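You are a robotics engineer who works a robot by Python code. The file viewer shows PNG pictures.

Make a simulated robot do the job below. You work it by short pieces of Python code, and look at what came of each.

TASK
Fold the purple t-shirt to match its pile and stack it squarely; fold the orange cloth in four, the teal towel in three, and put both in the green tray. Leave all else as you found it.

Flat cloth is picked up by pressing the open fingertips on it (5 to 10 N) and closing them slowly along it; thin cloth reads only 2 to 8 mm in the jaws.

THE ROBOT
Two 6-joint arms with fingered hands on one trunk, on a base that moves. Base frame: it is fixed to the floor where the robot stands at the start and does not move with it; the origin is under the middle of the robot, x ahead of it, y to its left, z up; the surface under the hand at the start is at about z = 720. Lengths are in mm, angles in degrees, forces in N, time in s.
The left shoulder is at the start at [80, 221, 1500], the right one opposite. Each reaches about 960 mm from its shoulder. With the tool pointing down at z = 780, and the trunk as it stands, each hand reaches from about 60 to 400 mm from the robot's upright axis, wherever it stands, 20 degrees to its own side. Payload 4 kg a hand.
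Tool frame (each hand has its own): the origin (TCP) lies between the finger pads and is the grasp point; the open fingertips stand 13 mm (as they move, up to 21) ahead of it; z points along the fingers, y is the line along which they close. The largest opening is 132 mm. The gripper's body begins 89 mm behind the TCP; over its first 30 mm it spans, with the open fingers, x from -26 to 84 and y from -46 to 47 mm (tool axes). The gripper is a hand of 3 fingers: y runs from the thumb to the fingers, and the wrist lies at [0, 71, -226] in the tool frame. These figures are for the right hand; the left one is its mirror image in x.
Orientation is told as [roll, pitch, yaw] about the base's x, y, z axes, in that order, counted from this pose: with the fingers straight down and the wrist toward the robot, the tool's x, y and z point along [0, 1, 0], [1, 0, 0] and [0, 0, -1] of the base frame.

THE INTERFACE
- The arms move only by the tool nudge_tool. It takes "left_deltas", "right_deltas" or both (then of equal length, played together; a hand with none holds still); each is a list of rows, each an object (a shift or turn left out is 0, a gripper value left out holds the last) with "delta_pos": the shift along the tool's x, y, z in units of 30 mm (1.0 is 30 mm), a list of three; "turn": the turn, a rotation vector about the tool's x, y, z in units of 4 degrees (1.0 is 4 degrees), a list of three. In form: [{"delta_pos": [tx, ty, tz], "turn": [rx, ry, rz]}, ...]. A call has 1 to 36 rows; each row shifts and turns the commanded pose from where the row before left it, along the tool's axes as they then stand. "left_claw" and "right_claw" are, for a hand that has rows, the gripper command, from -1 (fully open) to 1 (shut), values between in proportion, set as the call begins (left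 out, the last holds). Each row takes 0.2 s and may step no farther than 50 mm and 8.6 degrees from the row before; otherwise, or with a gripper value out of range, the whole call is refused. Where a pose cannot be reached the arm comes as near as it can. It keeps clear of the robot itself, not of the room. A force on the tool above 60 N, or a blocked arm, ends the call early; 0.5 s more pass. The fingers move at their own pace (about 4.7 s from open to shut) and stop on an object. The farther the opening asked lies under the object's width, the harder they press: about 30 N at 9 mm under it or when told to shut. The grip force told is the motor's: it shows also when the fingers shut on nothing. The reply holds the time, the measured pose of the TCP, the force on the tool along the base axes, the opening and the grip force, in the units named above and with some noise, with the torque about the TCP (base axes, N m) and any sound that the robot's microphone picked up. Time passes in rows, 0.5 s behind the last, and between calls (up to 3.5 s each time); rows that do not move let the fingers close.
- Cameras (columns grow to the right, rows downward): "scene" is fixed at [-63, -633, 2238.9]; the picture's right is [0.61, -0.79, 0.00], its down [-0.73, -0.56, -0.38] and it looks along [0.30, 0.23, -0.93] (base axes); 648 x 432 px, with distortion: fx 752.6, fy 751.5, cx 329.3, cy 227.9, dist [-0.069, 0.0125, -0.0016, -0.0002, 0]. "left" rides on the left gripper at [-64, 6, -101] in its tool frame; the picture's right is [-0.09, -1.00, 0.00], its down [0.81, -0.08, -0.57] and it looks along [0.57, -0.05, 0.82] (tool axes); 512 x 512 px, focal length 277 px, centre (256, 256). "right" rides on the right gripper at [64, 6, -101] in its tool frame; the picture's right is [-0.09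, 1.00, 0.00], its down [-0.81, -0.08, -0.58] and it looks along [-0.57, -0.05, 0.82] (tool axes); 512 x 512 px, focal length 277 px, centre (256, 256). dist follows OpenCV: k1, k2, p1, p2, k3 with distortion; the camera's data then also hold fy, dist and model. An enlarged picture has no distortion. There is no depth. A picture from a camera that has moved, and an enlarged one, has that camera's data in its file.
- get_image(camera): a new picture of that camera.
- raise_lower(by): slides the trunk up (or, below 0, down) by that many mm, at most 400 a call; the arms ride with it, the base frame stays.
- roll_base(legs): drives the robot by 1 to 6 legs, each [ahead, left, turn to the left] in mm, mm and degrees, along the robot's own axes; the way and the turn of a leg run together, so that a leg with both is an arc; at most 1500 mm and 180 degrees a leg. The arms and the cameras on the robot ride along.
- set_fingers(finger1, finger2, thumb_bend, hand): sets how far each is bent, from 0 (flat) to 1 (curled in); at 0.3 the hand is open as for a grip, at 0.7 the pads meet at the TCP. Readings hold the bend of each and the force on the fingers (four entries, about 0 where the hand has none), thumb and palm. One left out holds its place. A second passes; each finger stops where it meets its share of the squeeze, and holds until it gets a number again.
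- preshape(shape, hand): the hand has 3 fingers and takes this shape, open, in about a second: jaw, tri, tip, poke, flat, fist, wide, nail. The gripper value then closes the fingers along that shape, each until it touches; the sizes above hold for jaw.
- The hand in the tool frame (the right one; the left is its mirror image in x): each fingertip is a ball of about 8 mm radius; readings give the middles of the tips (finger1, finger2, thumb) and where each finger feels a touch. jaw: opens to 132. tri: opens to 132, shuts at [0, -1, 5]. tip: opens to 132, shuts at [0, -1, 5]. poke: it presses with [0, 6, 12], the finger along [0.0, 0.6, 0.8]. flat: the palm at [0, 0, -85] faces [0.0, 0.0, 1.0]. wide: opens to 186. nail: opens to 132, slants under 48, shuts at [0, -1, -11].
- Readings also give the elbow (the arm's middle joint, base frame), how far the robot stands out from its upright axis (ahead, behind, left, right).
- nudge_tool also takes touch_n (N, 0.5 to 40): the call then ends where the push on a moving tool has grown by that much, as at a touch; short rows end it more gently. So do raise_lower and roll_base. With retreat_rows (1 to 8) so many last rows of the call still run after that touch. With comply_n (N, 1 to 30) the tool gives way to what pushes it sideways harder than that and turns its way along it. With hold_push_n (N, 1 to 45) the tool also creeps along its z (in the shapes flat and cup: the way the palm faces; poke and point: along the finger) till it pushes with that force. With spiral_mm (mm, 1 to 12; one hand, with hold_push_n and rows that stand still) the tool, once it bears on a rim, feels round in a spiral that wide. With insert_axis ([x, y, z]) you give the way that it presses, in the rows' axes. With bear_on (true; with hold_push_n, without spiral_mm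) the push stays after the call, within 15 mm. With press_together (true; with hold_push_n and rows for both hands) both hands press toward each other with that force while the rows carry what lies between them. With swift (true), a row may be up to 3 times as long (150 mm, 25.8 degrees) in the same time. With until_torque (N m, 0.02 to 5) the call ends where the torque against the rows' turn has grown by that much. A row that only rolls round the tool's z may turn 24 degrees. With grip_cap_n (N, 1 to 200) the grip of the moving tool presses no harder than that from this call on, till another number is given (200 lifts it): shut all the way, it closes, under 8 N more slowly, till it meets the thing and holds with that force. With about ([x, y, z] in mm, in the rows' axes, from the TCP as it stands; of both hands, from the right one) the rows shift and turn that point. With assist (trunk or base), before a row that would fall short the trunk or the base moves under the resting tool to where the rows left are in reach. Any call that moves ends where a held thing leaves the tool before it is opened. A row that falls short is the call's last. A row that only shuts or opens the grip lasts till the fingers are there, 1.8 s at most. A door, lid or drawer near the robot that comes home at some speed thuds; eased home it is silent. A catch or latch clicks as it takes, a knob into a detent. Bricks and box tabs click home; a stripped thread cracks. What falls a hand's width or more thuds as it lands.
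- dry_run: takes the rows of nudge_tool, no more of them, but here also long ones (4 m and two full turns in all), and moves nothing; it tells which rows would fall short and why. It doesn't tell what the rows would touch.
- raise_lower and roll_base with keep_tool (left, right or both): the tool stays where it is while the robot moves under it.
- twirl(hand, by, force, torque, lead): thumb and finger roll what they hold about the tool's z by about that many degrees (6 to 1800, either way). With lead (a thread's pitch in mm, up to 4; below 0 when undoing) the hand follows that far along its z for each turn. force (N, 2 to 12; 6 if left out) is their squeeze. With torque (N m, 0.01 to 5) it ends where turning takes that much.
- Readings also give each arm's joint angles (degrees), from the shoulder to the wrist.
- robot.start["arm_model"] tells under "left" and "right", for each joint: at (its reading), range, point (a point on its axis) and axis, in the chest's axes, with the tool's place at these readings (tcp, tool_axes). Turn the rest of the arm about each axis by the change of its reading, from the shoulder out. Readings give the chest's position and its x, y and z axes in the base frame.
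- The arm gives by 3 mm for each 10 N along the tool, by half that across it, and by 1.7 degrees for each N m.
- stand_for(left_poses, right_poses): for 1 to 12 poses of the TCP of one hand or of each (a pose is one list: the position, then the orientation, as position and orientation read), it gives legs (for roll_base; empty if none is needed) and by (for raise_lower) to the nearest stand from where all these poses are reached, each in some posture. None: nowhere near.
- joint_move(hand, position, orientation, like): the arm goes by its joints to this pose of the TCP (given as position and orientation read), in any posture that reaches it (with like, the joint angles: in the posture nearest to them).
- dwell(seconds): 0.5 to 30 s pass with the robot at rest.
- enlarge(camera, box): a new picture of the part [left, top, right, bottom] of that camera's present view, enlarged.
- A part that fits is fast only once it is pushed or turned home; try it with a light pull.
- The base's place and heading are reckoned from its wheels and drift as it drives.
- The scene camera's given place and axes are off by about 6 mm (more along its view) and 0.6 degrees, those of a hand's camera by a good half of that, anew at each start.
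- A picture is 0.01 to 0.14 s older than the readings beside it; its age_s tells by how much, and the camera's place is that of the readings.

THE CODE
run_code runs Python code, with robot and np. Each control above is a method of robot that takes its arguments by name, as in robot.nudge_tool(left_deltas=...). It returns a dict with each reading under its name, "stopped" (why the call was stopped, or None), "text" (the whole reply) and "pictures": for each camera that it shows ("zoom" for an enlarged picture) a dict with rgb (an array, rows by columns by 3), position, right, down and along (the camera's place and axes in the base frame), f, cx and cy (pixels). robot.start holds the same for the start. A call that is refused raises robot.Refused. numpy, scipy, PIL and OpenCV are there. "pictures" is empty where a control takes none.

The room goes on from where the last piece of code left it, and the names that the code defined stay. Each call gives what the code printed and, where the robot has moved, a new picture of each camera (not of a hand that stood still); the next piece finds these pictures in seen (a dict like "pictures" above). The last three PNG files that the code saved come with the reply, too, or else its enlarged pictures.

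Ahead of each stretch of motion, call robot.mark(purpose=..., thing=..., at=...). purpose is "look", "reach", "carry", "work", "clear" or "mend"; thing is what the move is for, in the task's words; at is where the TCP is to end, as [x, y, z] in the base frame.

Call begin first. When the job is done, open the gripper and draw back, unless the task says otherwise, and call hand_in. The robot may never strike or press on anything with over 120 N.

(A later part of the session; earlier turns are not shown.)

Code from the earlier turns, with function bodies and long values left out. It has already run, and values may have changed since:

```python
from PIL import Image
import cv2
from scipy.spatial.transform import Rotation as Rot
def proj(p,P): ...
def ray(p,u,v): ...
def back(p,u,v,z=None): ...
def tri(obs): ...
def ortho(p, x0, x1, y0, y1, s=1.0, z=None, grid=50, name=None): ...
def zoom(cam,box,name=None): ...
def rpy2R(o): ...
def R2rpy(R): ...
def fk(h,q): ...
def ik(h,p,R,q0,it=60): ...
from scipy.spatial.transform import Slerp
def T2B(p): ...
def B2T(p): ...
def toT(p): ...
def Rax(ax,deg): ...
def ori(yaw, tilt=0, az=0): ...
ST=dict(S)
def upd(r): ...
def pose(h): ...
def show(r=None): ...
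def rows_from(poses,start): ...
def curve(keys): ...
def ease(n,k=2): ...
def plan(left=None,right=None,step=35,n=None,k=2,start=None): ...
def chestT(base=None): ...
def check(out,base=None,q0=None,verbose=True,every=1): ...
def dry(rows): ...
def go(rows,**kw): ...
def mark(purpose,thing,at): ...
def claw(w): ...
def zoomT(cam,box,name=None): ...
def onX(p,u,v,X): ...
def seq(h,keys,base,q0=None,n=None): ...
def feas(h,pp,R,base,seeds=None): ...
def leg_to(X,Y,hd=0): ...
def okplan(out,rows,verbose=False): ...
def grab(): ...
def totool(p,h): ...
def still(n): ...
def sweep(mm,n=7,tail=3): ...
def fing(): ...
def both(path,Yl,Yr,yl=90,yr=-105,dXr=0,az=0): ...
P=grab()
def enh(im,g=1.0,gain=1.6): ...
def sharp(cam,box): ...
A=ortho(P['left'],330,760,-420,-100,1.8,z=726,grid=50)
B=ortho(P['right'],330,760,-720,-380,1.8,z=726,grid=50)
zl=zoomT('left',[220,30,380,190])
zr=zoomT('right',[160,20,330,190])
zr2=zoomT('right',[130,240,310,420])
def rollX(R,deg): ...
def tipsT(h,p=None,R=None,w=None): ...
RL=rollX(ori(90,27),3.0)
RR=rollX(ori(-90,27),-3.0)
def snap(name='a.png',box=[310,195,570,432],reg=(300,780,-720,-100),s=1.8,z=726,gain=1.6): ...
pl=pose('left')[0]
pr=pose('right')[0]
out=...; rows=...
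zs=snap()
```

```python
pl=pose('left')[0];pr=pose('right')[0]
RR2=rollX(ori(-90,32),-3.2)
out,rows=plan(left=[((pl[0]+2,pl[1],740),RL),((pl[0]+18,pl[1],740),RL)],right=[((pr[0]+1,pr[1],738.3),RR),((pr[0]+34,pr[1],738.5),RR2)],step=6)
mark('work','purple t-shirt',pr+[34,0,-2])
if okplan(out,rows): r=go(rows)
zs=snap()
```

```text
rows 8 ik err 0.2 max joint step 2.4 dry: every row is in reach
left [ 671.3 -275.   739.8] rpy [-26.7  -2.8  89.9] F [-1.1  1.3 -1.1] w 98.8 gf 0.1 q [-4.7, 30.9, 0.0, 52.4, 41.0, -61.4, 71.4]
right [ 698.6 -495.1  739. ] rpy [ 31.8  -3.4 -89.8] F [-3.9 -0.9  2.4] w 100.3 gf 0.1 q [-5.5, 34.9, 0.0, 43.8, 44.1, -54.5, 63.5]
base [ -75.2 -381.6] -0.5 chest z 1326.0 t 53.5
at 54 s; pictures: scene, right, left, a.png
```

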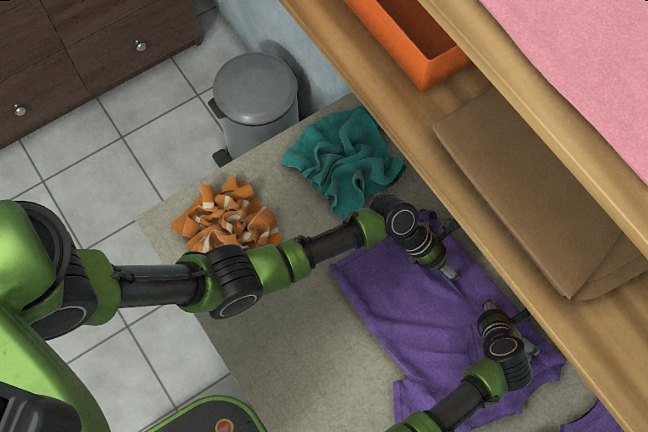

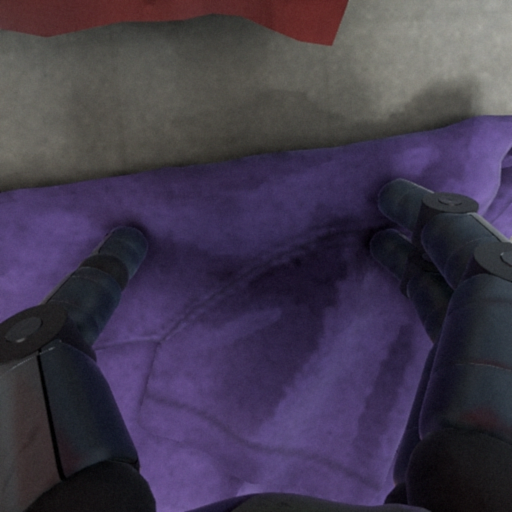

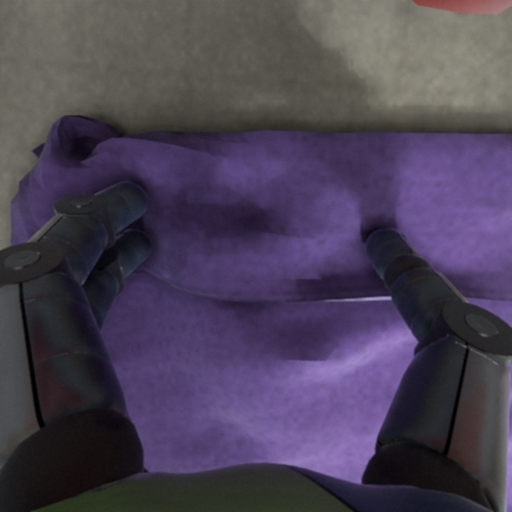

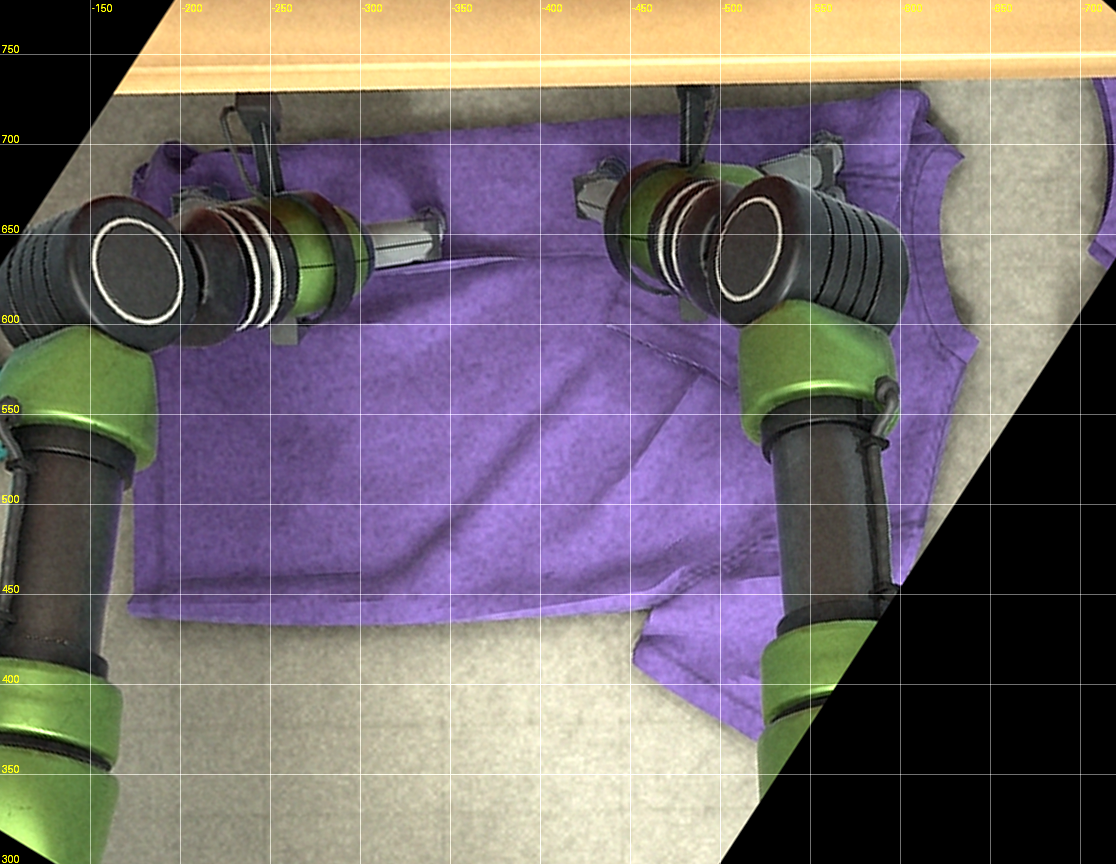

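```python
mark('clear','purple t-shirt',pose('left')[0]+[0,0,90])
r=upd(robot.raise_lower(by=92));show(r)
pl=np.array([470,-192,790.]);pr=np.array([402,-532,790.])
RL=ori(0,4);RR=ori(8,4)
out,rows=plan(left=[((560,-230,830),ori(45,22)),(pl,RL)],right=[((540,-510,835),ori(-40,24)),(pr,RR)],step=35)
if okplan(out,rows,True):
    mark('reach','purple t-shirt',pl)
    r=go(rows,left_claw=claw(30),right_claw=claw(30))
    zs=snap()
```

```text
left [ 672.4 -274.6  831.1] rpy [-26.7  -2.8  89.9] F [-0.5  2.  -2.2] w 99.5 gf 0.1 q [-4.7, 30.7, 0.0, 53.3, 40.8, -61.8, 71.8]
right [ 700.4 -495.3  829.8] rpy [ 31.9  -3.4 -89.8] F [-1.8 -0.5 -1.1] w 100.3 gf 0.0 q [-5.5, 34.8, 0.0, 44.5, 43.8, -54.8, 63.8]
base [ -75.2 -381.6] -0.5 chest z 1415.2 t 55.6
l 0 [ 666. -272.  831.] q [ -4.  30.  54.  40. -64.  70.] e 0.1 elb [ 233. -181. 1111.] wr [ 568. -210. 1037.]
l 3 [ 614. -252.  831.] q [ -3.  25.  64.  36. -82.  60.] e 0.0 elb [ 203. -172. 1091.] wr [ 544. -190. 1048.]
l 6 [ 563. -231.  830.] q [ -2.  21.  72.  28. -99.  46.] e 0.0 elb [ 180. -168. 1078.] wr [ 523. -180. 1057.]
l 9 [ 519. -213.  821.] q [  -1.   21.   71.   20. -113.   29.] e 0.0 elb [ 181. -166. 1078.] wr [ 524. -175. 1054.]
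l 10 [ 506. -207.  815.] q [  -1.   21.   70.   16. -115.   23.] e 8.1 elb [ 182. -167. 1079.] wr [ 524. -177. 1048.]
l 11 [ 493. -202.  807.] q [  -2.   21.   68.   12. -115.   17.] e 22.5 elb [ 183. -168. 1080.] wr [ 525. -180. 1041.]
l 12 [ 481. -197.  799.] q [  -2.   22.   67.    7. -115.   10.] e 33.0 elb [ 185. -170. 1080.] wr [ 525. -185. 1032.]
l 13 [ 474. -194.  793.] q [  -3.   22.   65.    4. -115.    6.] e 37.7 elb [ 186. -171. 1081.] wr [ 525. -190. 1025.]
l 14 [ 470. -192.  790.] q [  -3.   22.   64.    2. -115.    4.] e 39.4 elb [ 187. -172. 1081.] wr [ 525. -192. 1022.]
r 0 [ 691. -496.  831.] q [ -5.  34.  46.  43. -58.  63.] e 0.2 elb [ 247. -584. 1125.] wr [ 576. -557. 1028.]
r 3 [ 620. -502.  834.] q [ -5.  25.  64.  35. -79.  57.] e 0.0 elb [ 198. -589. 1090.] wr [ 538. -563. 1047.]
r 6 [ 547. -509.  835.] q [ -6.  18.  77.  27. -99.  45.] e 0.0 elb [ 159. -589. 1071.] wr [ 501. -557. 1062.]
r 9 [ 481. -518.  826.] q [  -7.   15.   81.   19. -115.   29.] e 1.6 elb [ 140. -589. 1063.] wr [ 482. -551. 1060.]
r 10 [ 460. -521.  819.] q [  -7.   14.   81.   15. -115.   23.] e 23.7 elb [ 135. -588. 1061.] wr [ 477. -546. 1054.]
r 11 [ 440. -525.  810.] q [  -8.   13.   81.   11. -115.   17.] e 42.1 elb [ 130. -587. 1059.] wr [ 471. -540. 1046.]
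r 12 [ 421. -528.  800.] q [  -9.   13.   80.    6. -115.   10.] e 56.3 elb [ 125. -585. 1058.] wr [ 464. -532. 1037.]
r 13 [ 408. -531.  794.] q [ -10.   12.   80.    3. -115.    5.] e 63.3 elb [ 121. -584. 1057.] wr [ 459. -526. 1029.]
r 14 [ 402. -532.  790.] q [ -11.   12.   79.    1. -115.    3.] e 66.1 elb [ 119. -583. 1056.] wr [ 456. -522. 1025.]
rows 15 ik err 66.1 max joint step 8.2 dry: left hand would fall short: row 11, 12, 13, 14 (row 11: joint 5 at its end (1 is at the shoulder); short by 5.0 mm and 2.0 degrees; the last pose is in reach with the trunk moved by 50.0 mm; with assist the robot looks for a place from which the rows are in reach)
at 56 s; pictures: scene, right, left
```

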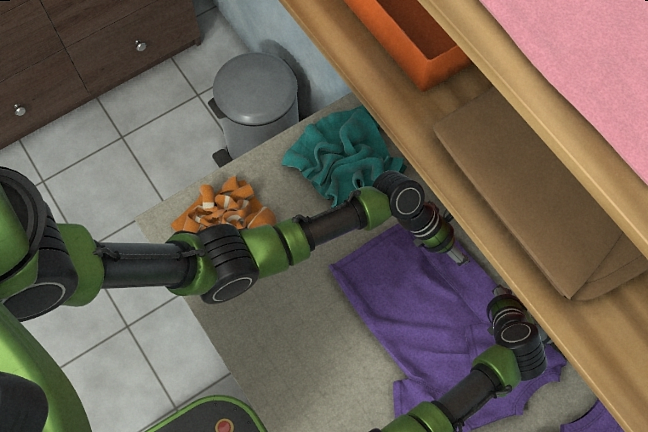

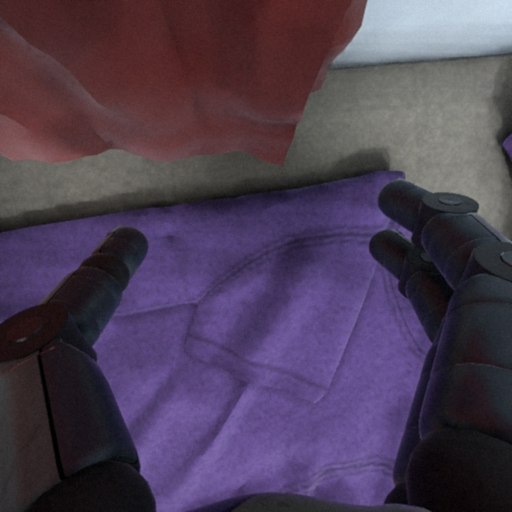

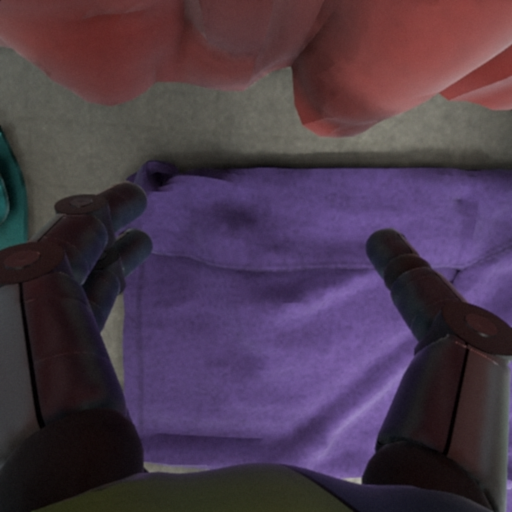

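```python
pl=np.array([470,-195,790.]);pr=np.array([402,-532,790.])
RL=ori(155);RR=ori(-158)
out,rows=plan(left=[((560,-230,830),ori(125,12)),(pl,RL)],right=[((540,-510,835),ori(-125,14)),(pr,RR)],step=35)
ok=okplan(out,rows,True)
res=check(out,verbose=False)
b=(-75.2,-381.6,-0.5,1415)
seq('left',[((470,-195,734),RL),((390,-195,745),RL),((450,-195,820),RL),((530,-195,745),RL)],b,res['left'][-1][0])
seq('right',[((402,-532,734),RR),((310,-532,745),RR),((460,-532,900),RR),((630,-532,750),ori(-158,15))],b,res['right'][-1][0])
if ok:
    mark('reach','purple t-shirt',pl)
    r=go(rows,left_claw=claw(30),right_claw=claw(30))
    zs=snap()
```

```text
l 0 [ 665. -272.  831.] q [ -5.  30.  54.  41. -62.  74.] e 0.1 elb [ 230. -181. 1108.] wr [ 565. -211. 1036.]
l 3 [ 610. -250.  831.] q [ -3.  20.  70.  39. -62.  96.] e 0.0 elb [ 175. -172. 1076.] wr [ 517. -192. 1040.]
l 6 [ 549. -226.  829.] q [ -1.  11.  83.  34. -61. 119.] e 0.0 elb [ 121. -164. 1054.] wr [ 464. -172. 1043.]
l 9 [ 490. -203.  803.] q [ -0.   4.  89.  22. -57. 142.] e 0.0 elb [  76. -163. 1044.] wr [ 419. -168. 1026.]
l 11 [ 470. -195.  790.] q [  0.   2.  90.  19. -56. 150.] e 0.1 elb [  63. -162. 1042.] wr [ 406. -165. 1016.]
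r 0 [ 690. -496.  831.] q [ -5.  33.  48.  43. -55.  67.] e 0.3 elb [ 242. -583. 1121.] wr [ 572. -555. 1027.]
r 3 [ 609. -502.  835.] q [ -6.  19.  72.  38. -58.  96.] e 0.0 elb [ 163. -589. 1072.] wr [ 504. -559. 1039.]
r 6 [ 520. -513.  834.] q [ -6.   6.  90.  31. -58. 124.] e 0.0 elb [  86. -596. 1047.] wr [ 428. -565. 1045.]
r 9 [ 431. -527.  804.] q [ -8.  -4.  99.  16. -55. 153.] e 0.0 elb [  17. -602. 1039.] wr [ 358. -558. 1027.]
r 11 [ 402. -532.  790.] q [ -8.  -7. 100.  11. -54. 162.] e 0.2 elb [  -4. -605. 1039.] wr [ 336. -558. 1016.]
rows 12 ik err 0.3 max joint step 10.7 dry: every row is in reach
l [ 470 -195  734] q [ -0.   5.  77.  21. -47. 146.] e 0.1 elb [  72. -161. 1045.] wr [ 406. -165.  960.]
l [ 390 -195  745] q [ -0.  -8.  93.  20. -49. 148.] e 0.2 elb [ -12. -160. 1038.] wr [ 326. -165.  971.]
l [ 450 -195  820] q [ -0.  -0.  97.  17. -61. 152.] e 0.1 elb [  42. -160. 1040.] wr [ 386. -165. 1046.]
l [ 530 -195  745] q [ -0.  14.  66.  22. -46. 145.] e 0.0 elb [ 134. -161. 1062.] wr [ 466. -165.  971.]
r [ 402 -532  734] q [ -8.  -5.  88.  13. -45. 159.] e 0.0 elb [   4. -601. 1039.] wr [ 336. -558.  960.]
r [ 310 -532  745] q [-11. -19. 102.  11. -44. 163.] e 0.2 elb [ -86. -617. 1049.] wr [ 244. -558.  971.]
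r [ 460 -532  900] q [ -7.   4. 106.  11. -71. 164.] e 0.1 elb [  62. -595. 1044.] wr [ 394. -558. 1126.]
r [ 630 -532  750] q [ -5.  26.  46.  30. -21. 138.] e 0.0 elb [ 197. -585. 1095.] wr [ 508. -558.  951.]
left [ 468.6 -195.8  790.4] rpy [ -0.3   0.  155.1] F [ 0.2 -0.3 -0.8] w 29.8 gf 0.1 q [-0.1, 1.8, 0.0, 90.5, 18.4, -56.0, 150.2]
right [ 401.2 -530.9  789.7] rpy [   0.     0.2 -158.4] F [0.1 0.1 0. ] w 29.8 gf 0.0 q [-8.8, -7.7, 0.0, 100.3, 10.6, -53.4, 163.4]
base [ -75.2 -381.6] -0.5 chest z 1415.2 t 58.6
at 59 s; pictures: scene, right, left, a.png
```

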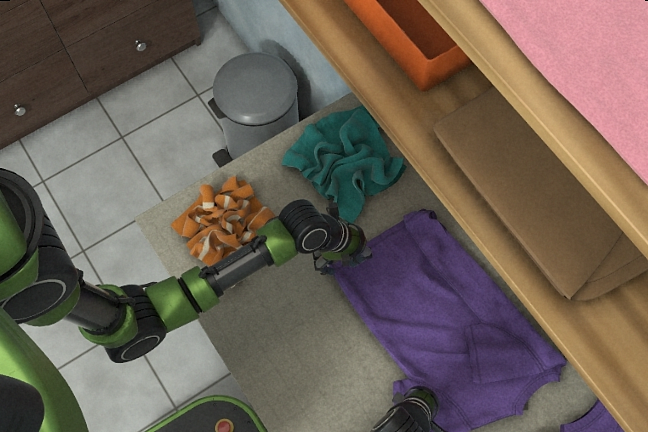

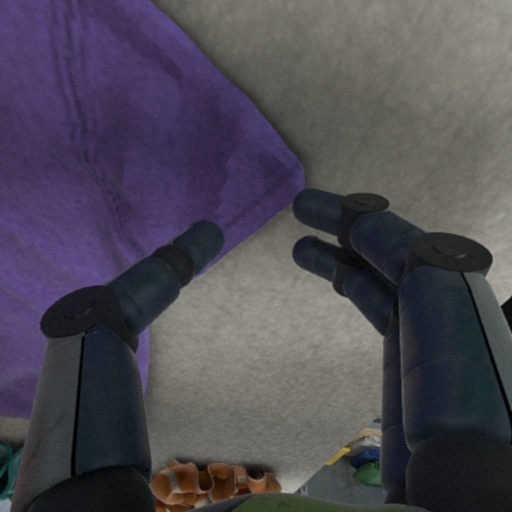

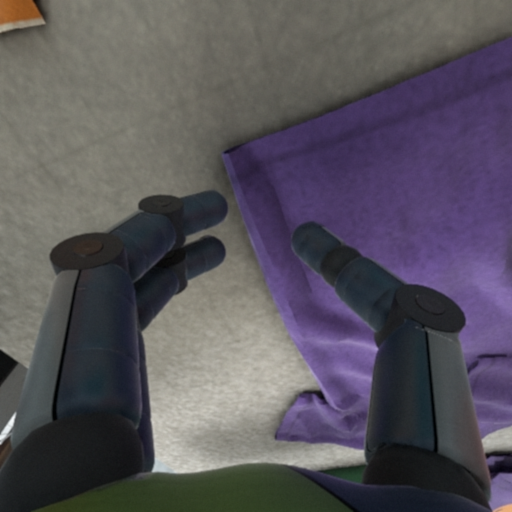

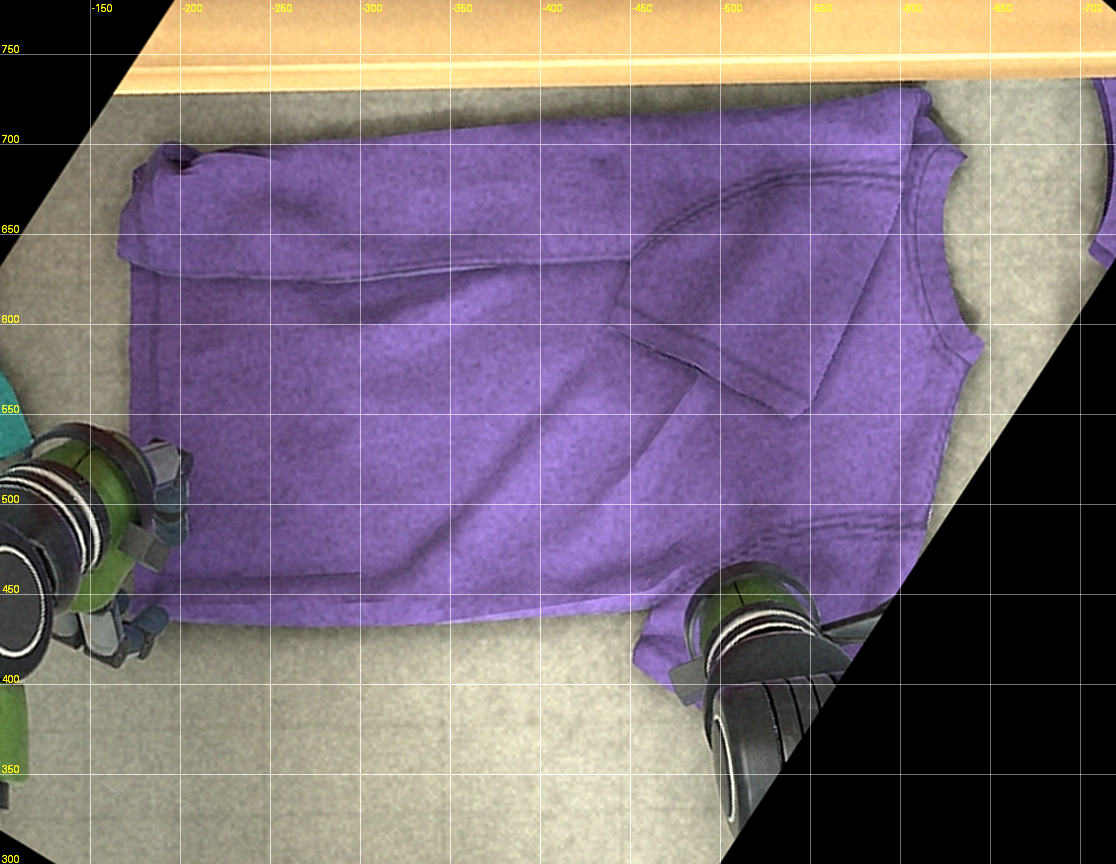

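```python
P=grab()
def ov(p,cx,cy,half=90,z=724,s=3,pts=None,gain=1.4):
    im=enh(ortho(p,cx-half,cx+half,cy-half,cy+half,s,z=z,grid=25),gain=gain)
    if pts is not None:
        for q in pts: cv2.circle(im,(int((cy+half-q[1])*s),int((cx+half-q[0])*s)),int(8*s),(255,0,0),1)
    return im
print(back(P['left'],223,153,725),back(P['left'],260,265,725),back(P['right'],305,175,724))
pl=np.array([470,-196,741.]);pr=np.array([398,-533,741.])
Image.fromarray(np.hstack([ov(P['left'],480,-200,pts=tipsT('left',pl,RL)),ov(P['right'],420,-530,pts=tipsT('right',pr,RR))])).save('a.png')
```

```text
[ 458.30976908 -169.550816    725.        ] [ 451.96820612 -253.32250423  725.        ] [ 375.35523949 -546.52942658  724.        ]
at 59 s; pictures: a.png
```

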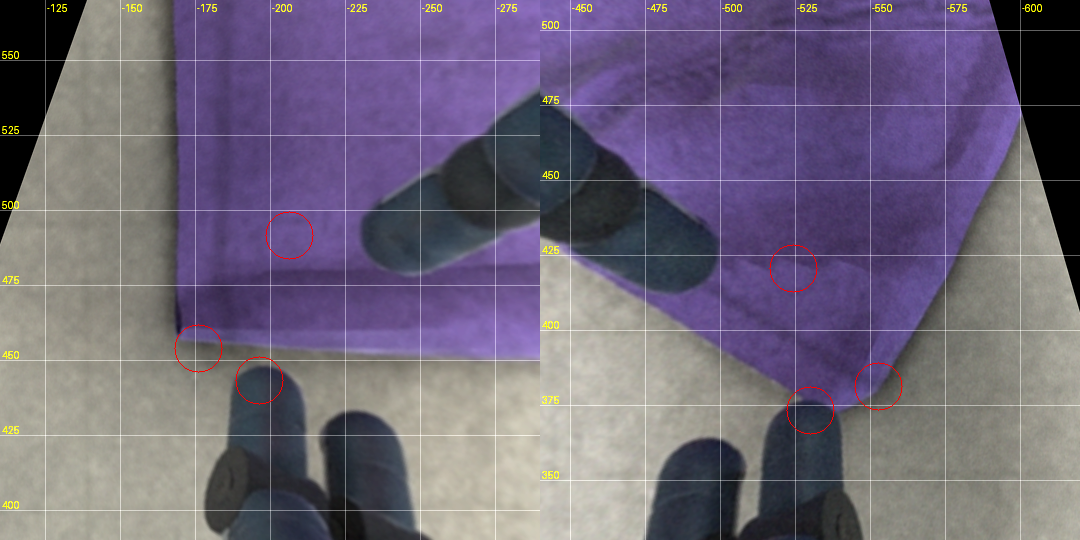

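```python
RL=ori(163)
pl=np.array([469,-195,738.5]);pr=np.array([395,-535,738.5])
out,rows=plan(left=[(pl,RL)],right=[(pr,RR)],step=18)
if okplan(out,rows):
    mark('reach','purple t-shirt',pl-[0,0,4])
    r=go(rows)
    r=go({'left':still(4),'right':still(4)},hold_push_n=7)
    mark('work','purple t-shirt',pl-[0,0,5])
    r=go({'left':sweep(8,6,2),'right':sweep(8,6,2)},hold_push_n=7,left_claw=1,right_claw=1)
    fing()
def pinchpics(name='a.png',box=[150,110,370,330]):
    zl=zoomT('left',box);zr=zoomT('right',box)
    Image.fromarray(enh(np.hstack([zl['rgb'],zr['rgb']]),gain=1.4)).save(name)
pinchpics()
```

```text
rows 5 ik err 0.2 max joint step 3.6 dry: every row is in reach
left [ 469.3 -194.8  738.7] rpy [4.000e-01 1.000e-01 1.628e+02] F [ 0.3 -0.4 -0.5] w 29.8 gf 0.0 q [-0.8, 2.7, 0.0, 80.7, 14.8, -45.3, 157.4]
right [ 395.  -535.   738.6] rpy [   0.     0.  -157.8] F [0.1 0.1 0. ] w 29.8 gf 0.1 q [-8.2, -7.5, 0.0, 91.5, 13.0, -45.5, 159.6]
base [ -75.2 -381.6] -0.5 chest z 1415.2 t 60.1
left [ 469.7 -195.1  734.9] rpy [  0.4   0.6 162.8] F [-0.8 -0.6  8.5] w 30.3 gf 0.0 q [-0.8, 2.9, 0.0, 79.5, 15.4, -43.9, 156.8]
right [ 395.6 -534.5  734.6] rpy [   0.     0.6 -157.9] F [-0.6  0.6  7.6] w 30.0 gf 0.1 q [-8.1, -7.4, 0.0, 90.4, 13.5, -44.1, 159.1]
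base [ -75.2 -381.6] -0.5 chest z 1415.3 t 61.5
left [ 477.8 -197.2  733.3] rpy [  0.3   0.3 162.8] F [-0.8 -0.5  3.4] w 5.1 gf 29.9 q [-1.2, 4.1, 0.0, 78.0, 14.9, -43.7, 157.4]
right [ 403.  -532.2  732.7] rpy [   0.     0.2 -157.8] F [0.6 0.1 2.3] w 4.5 gf 29.8 q [-8.4, -6.2, 0.0, 89.1, 13.1, -44.3, 159.6]
base [ -75.1 -381.6] -0.5 chest z 1415.1 t 63.8
left [1.2, 0.1, 0.1, 0.0, 0.0, 0.0] [[-12.9, -0.9, 4.9], [12.2, 0.3, 3.3], [-0.2, -13.2, 1.1]] [[-13.5, -3.9, 12.9], None, None]
right [0.1, 0.0, 0.1, 0.0, 0.0, 0.0] [[12.4, -1.4, 5.0], [-12.2, -2.2, 2.0], [-0.5, -12.8, 0.9]] [None, [-16.7, 25.1, 14.4], None]
at 64 s; pictures: scene, right, left, a.png
```

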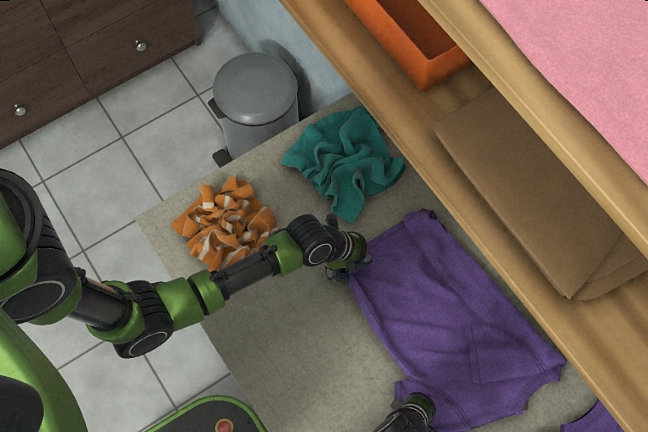

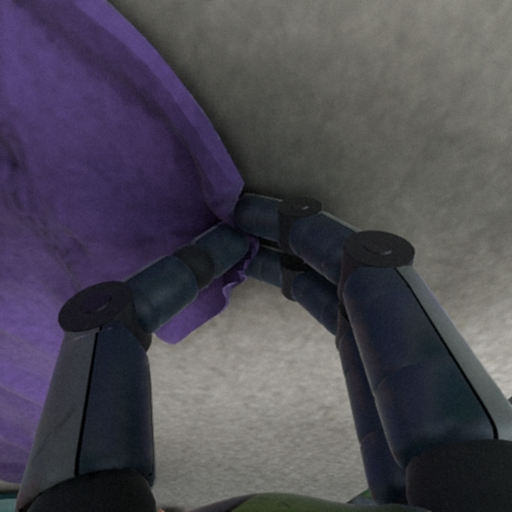

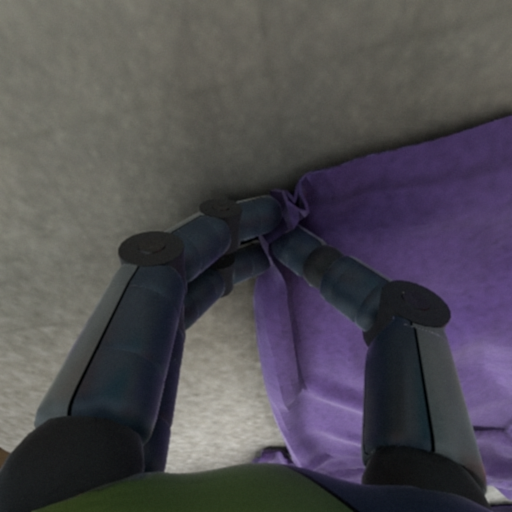

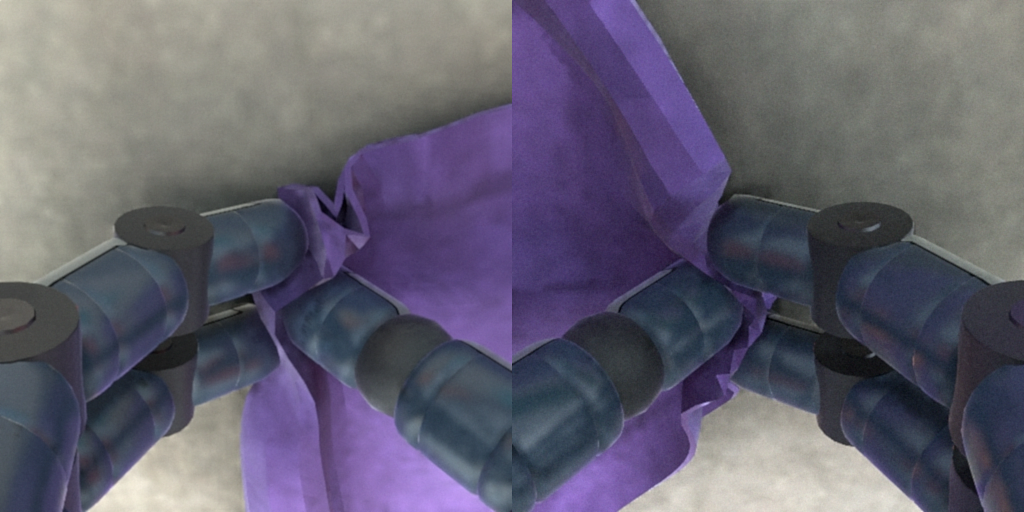

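```python
pl=pose('left')[0];pr=pose('right')[0]
out,rows=plan(left=[((pl[0]-15,pl[1]+2,746),RL),((pl[0]-110,pl[1]+4,748),RL)],right=[((pr[0]-18,pr[1]-2,746),RR),((pr[0]-135,pr[1]-4,748),RR)],step=12)
mark('work','purple t-shirt',pl+[-110,4,15])
if okplan(out,rows): r=go(rows)
zs=snap(box=[250,195,540,432],reg=(200,680,-720,-100))
```

```text
rows 14 ik err 0.2 max joint step 2.4 dry: every row is in reach
left [ 365.9 -193.3  746.1] rpy [ -0.3  -0.  163.3] F [ 0.3 -0.1 -1. ] w 4.8 gf 30.2 q [-1.6, -13.3, 0.0, 97.9, 12.7, -46.2, 159.7]
right [ 267.1 -536.1  747.4] rpy [ 0.000e+00  1.000e-01 -1.578e+02] F [ 0.7  0.4 -0.5] w 4.3 gf 29.8 q [-12.8, -26.5, 0.0, 107.7, 9.4, -41.9, 165.3]
base [ -75.2 -381.6] -0.5 chest z 1415.2 t 67.3
at 67 s; pictures: scene, right, left, a.png
```

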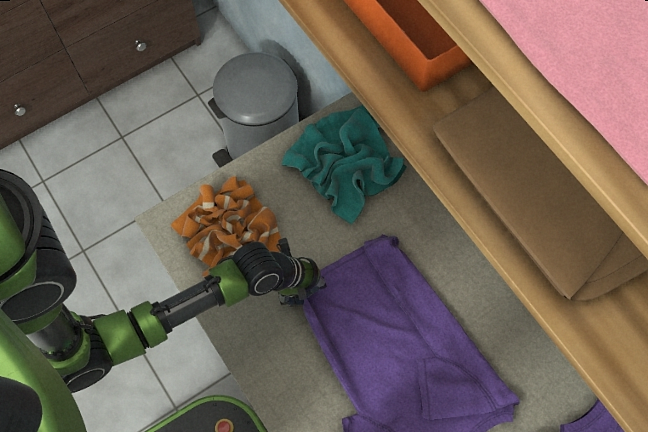

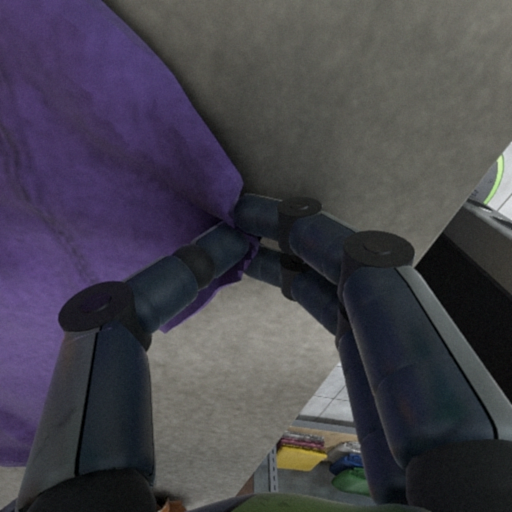

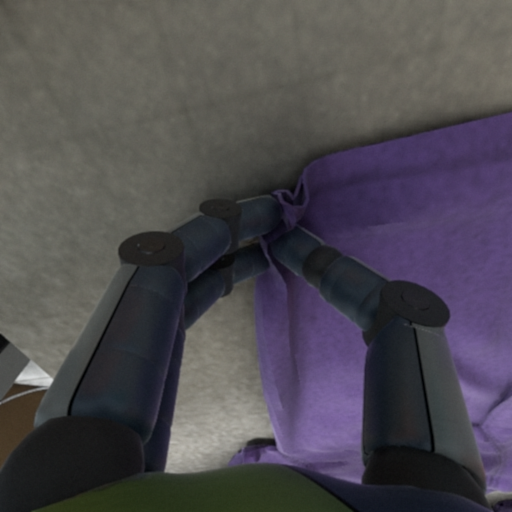

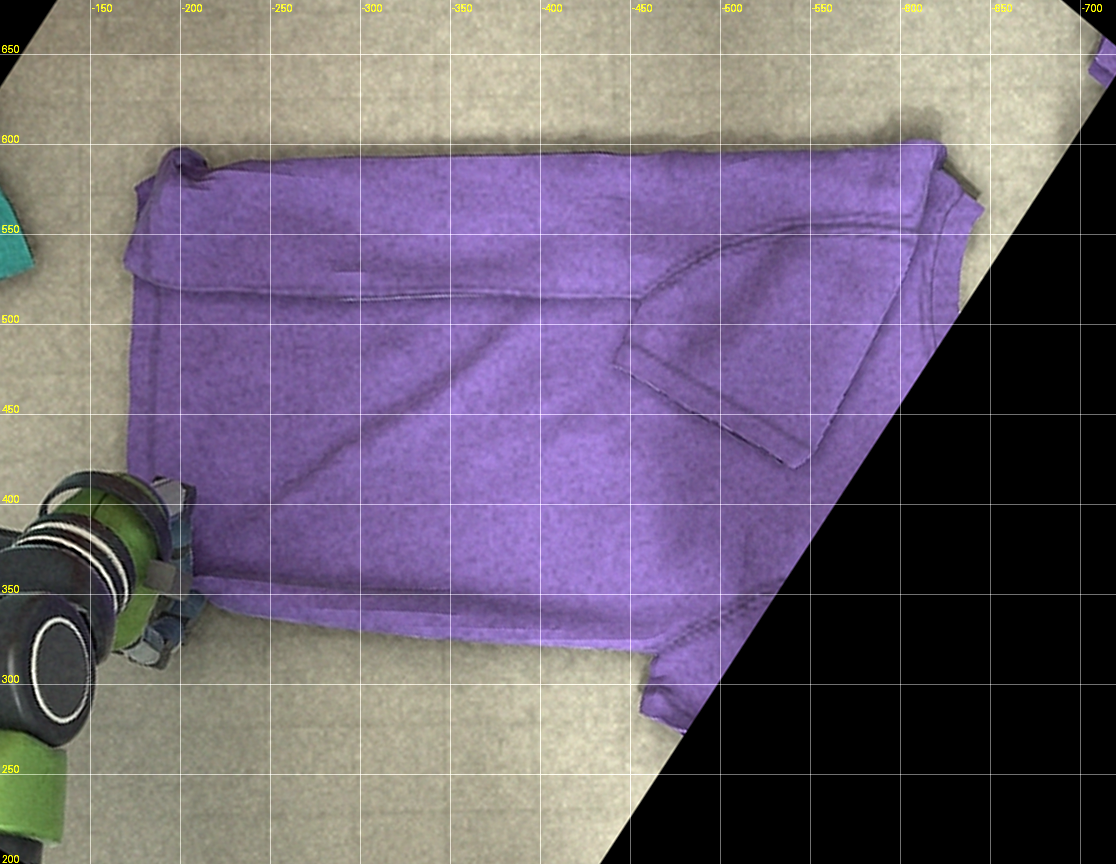

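```python
SCOFF=np.array([19.,4,0])
_toT=toT
def zoomT(cam,box,name=None):
    p=toT(zoom(cam,box,name))
    if cam=='scene': p['position']=p['position']+SCOFF
    return p
def grab():
    P={k:toT(v) for k,v in seen.items()}
    if 'scene' in P: P['scene']['position']=P['scene']['position']+SCOFF
    return P
def arc(p0,p1,H,R0_,R1_,n=6):
    ks=[];sl=Slerp([0,1],Rot.from_matrix([R0_,R1_]))
    for i in range(1,n+1):
        a=np.pi*i/n;s=(1-np.cos(a))/2
        ks.append((np.array(p0)*(1-s)+np.array(p1)*s+[0,0,H*np.sin(a)],sl(i/n).as_matrix()))
    return ks
pl=pose('left')[0];pr=pose('right')[0]
el=np.array([456,-192,748.]);er=np.array([553,-537,752.])
out,rows=plan(left=arc(pl,el,32,RL,ori(163,8)),right=arc(pr,er,108,RR,ori(-160,8)),step=20)
mark('work','purple t-shirt',er)
if okplan(out,rows): r=go(rows)
zs=snap(box=[250,195,540,432],reg=(250,680,-720,-100))
```

```text
rows 22 ik err 0.3 max joint step 5.2 dry: every row is in reach
left [ 456.8 -192.2  747.5] rpy [ -2.1   7.5 162.7] F [ 0.7  0.1 -0.5] w 4.8 gf 29.2 q [-0.7, -3.9, 0.0, 87.5, 16.7, -38.1, 154.4]
right [ 552.8 -537.5  751.1] rpy [   2.7    7.3 -160.1] F [-0.7  0.1  0.1] w 4.3 gf 30.0 q [-6.1, 12.6, 0.0, 68.4, 14.8, -35.1, 156.3]
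base [ -75.2 -381.6] -0.5 chest z 1415.2 t 72.2
at 72 s; pictures: scene, right, left, a.png
```

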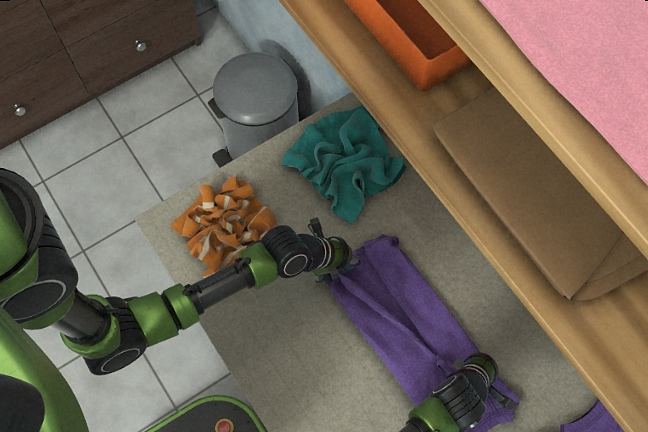

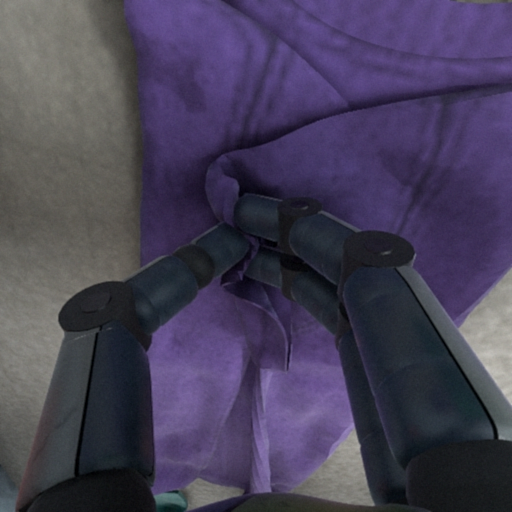

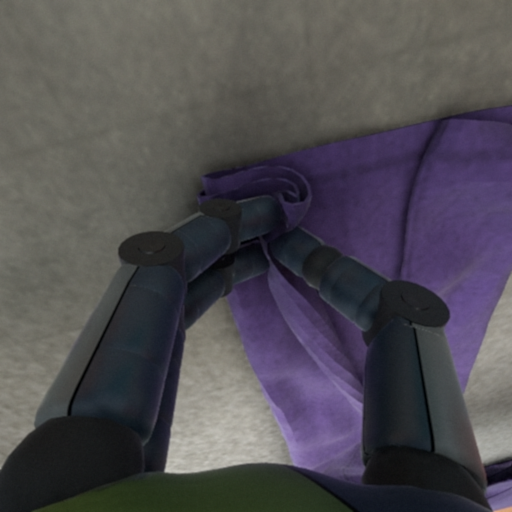

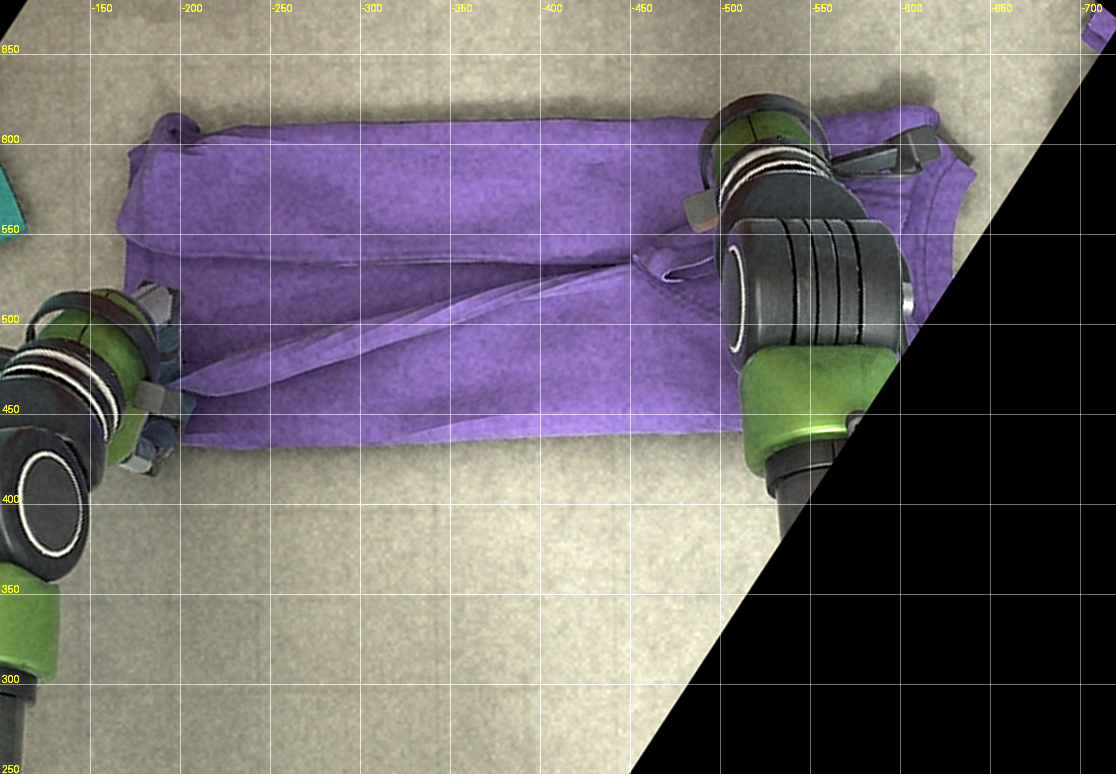

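```python
pl=pose('left')[0];pr=pose('right')[0];RL=ori(163,8);RR=ori(-160,8)
mark('clear','purple t-shirt',pl+[60,0,70])
out,rows=plan(left=[(pl+[5,0,-1],RL),(pl+[22,0,-2],RL),(pl+[55,0,-1],RL)],right=[(pr+[5,0,-2],RR),(pr+[22,0,-3],RR),(pr+[58,0,-2],RR)],n=12,k=3)
if okplan(out,rows): r=go(rows,left_claw=claw(36),right_claw=claw(36))
pinchpics('b.png',[100,60,420,380])
pl=pose('left')[0];pr=pose('right')[0]
out,rows=plan(left=[(pl+[6,0,30],RL),((490,-215,825),ori(135,5))],right=[(pr+[4,0,30],RR),((550,-530,830),ori(-135,5))],step=25)
if okplan(out,rows): r=go(rows)
zs=snap(box=[250,195,540,432],reg=(350,680,-720,-100))
```

```text
rows 12 ik err 0.1 max joint step 2.0 dry: every row is in reach
left [ 511.2 -192.3  746.3] rpy [ -2.5   7.5 162.7] F [-0.4  0.3 -0.9] w 36.1 gf 0.1 q [-0.8, 4.5, 0.0, 77.9, 16.7, -36.7, 153.9]
right [ 611.  -538.2  747.9] rpy [   2.7    7.2 -160.1] F [-0.7 -0.1 -0.3] w 36.0 gf 0.1 q [-5.4, 24.0, 0.0, 51.2, 18.2, -29.7, 152.0]
base [ -75.2 -381.6] -0.5 chest z 1415.2 t 75.0
rows 9 ik err 0.2 max joint step 5.9 dry: every row is in reach
left [ 490.3 -214.7  825.6] rpy [ -3.4   3.6 135.1] F [ 0.5  0.6 -1.3] w 36.1 gf 0.0 q [0.3, 4.1, 0.0, 92.7, 30.2, -64.3, 128.7]
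right [ 549.9 -530.3  830.5] rpy [   3.9    3.9 -134.8] F [-0.1 -0.3 -0.6] w 35.9 gf 0.0 q [-3.5, 13.9, 0.0, 80.9, 29.3, -60.9, 129.9]
base [ -75.2 -381.6] -0.5 chest z 1415.2 t 77.5
at 77 s; pictures: scene, right, left, b.png, a.png
```

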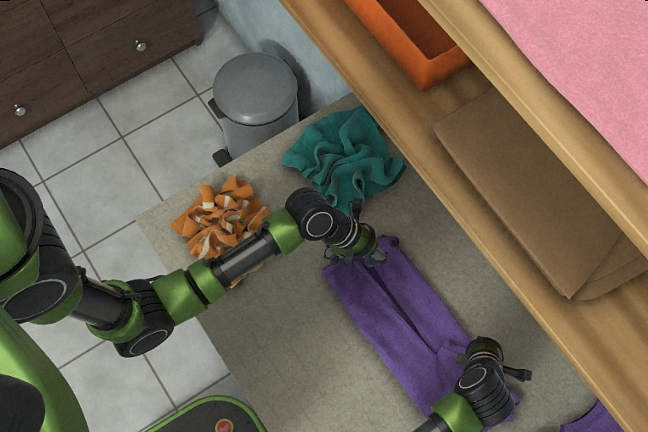

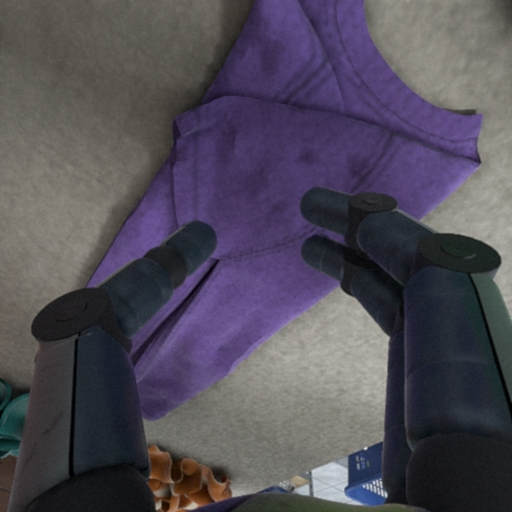

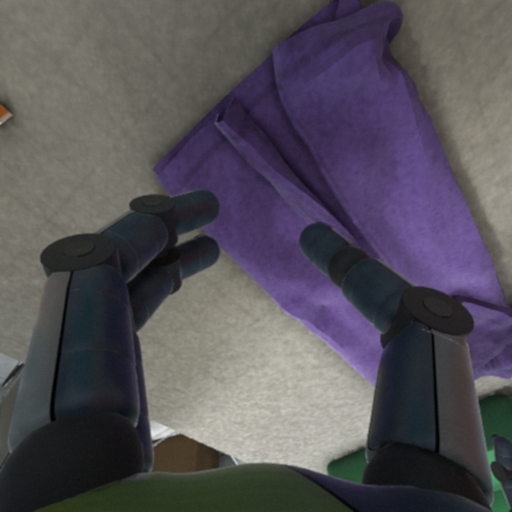

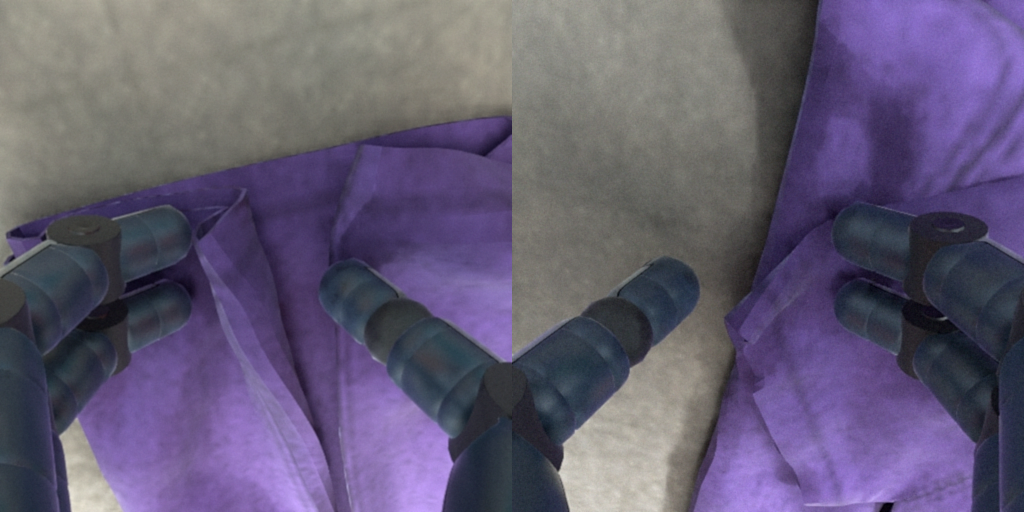

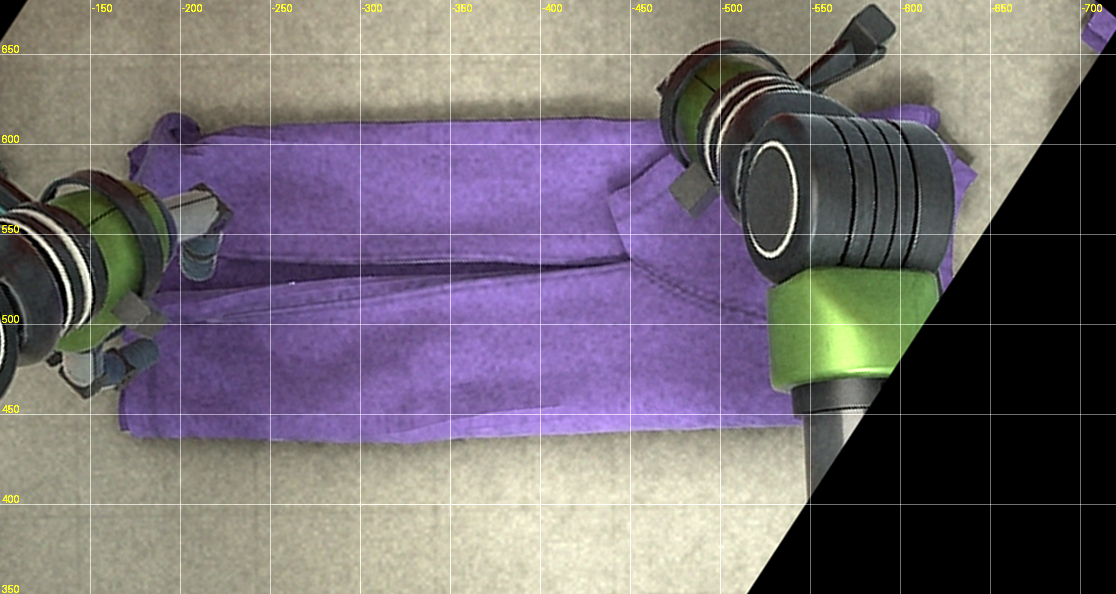

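```python
RL=ori(90);RR=ori(-90)
pl=np.array([481,-272,738.7]);pr=np.array([493,-508,739.7])
out,rows=plan(left=[(pl+[2,8,35],ori(100)),(pl,RL)],right=[(pr+[8,-4,35],ori(-100)),(pr,RR)],step=16,k=3)
if okplan(out,rows):
    mark('reach','purple t-shirt',pl)
    r=go(rows,left_claw=claw(100),right_claw=claw(100))
    out,rows=plan(left=[(pl+[-34,0,0],RL)],right=[(pr+[-40,0,0],RR)],step=6)
    mark('work','purple t-shirt',pl+[-34,0,0])
    r=go(rows)
zs=snap(box=[250,195,540,432],reg=(350,680,-720,-100))
```

```text
rows 16 ik err 0.3 max joint step 4.1 dry: every row is in reach
left [ 481.1 -272.6  738.9] rpy [-0.  -0.2 90.1] F [0.3 0.6 0.9] w 101.5 gf 0.1 q [-4.3, 16.3, 0.0, 63.2, 40.6, -78.7, 86.8]
right [ 492.  -507.6  740.3] rpy [ -0.5  -0.1 -90. ] F [ 0.  -0.3  0.9] w 100.8 gf 0.0 q [-3.7, 19.2, 0.0, 59.1, 40.7, -79.4, 85.1]
base [ -75.2 -381.6] -0.5 chest z 1415.3 t 81.1
left [ 447.  -271.6  738.1] rpy [ 0.  -0.2 90. ] F [ 0.8 -0.1 -0.4] w 98.0 gf 0.1 q [-4.5, 10.3, 0.0, 71.3, 40.3, -80.2, 88.3]
right [ 452.9 -508.5  739.5] rpy [  0.1   0.1 -89.9] F [ 0.8  0.2 -0.2] w 100.8 gf 0.0 q [-3.8, 11.6, 0.0, 69.7, 40.6, -81.1, 86.6]
base [ -75.2 -381.6] -0.5 chest z 1415.2 t 83.5
at 84 s; pictures: scene, right, left, a.png
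```

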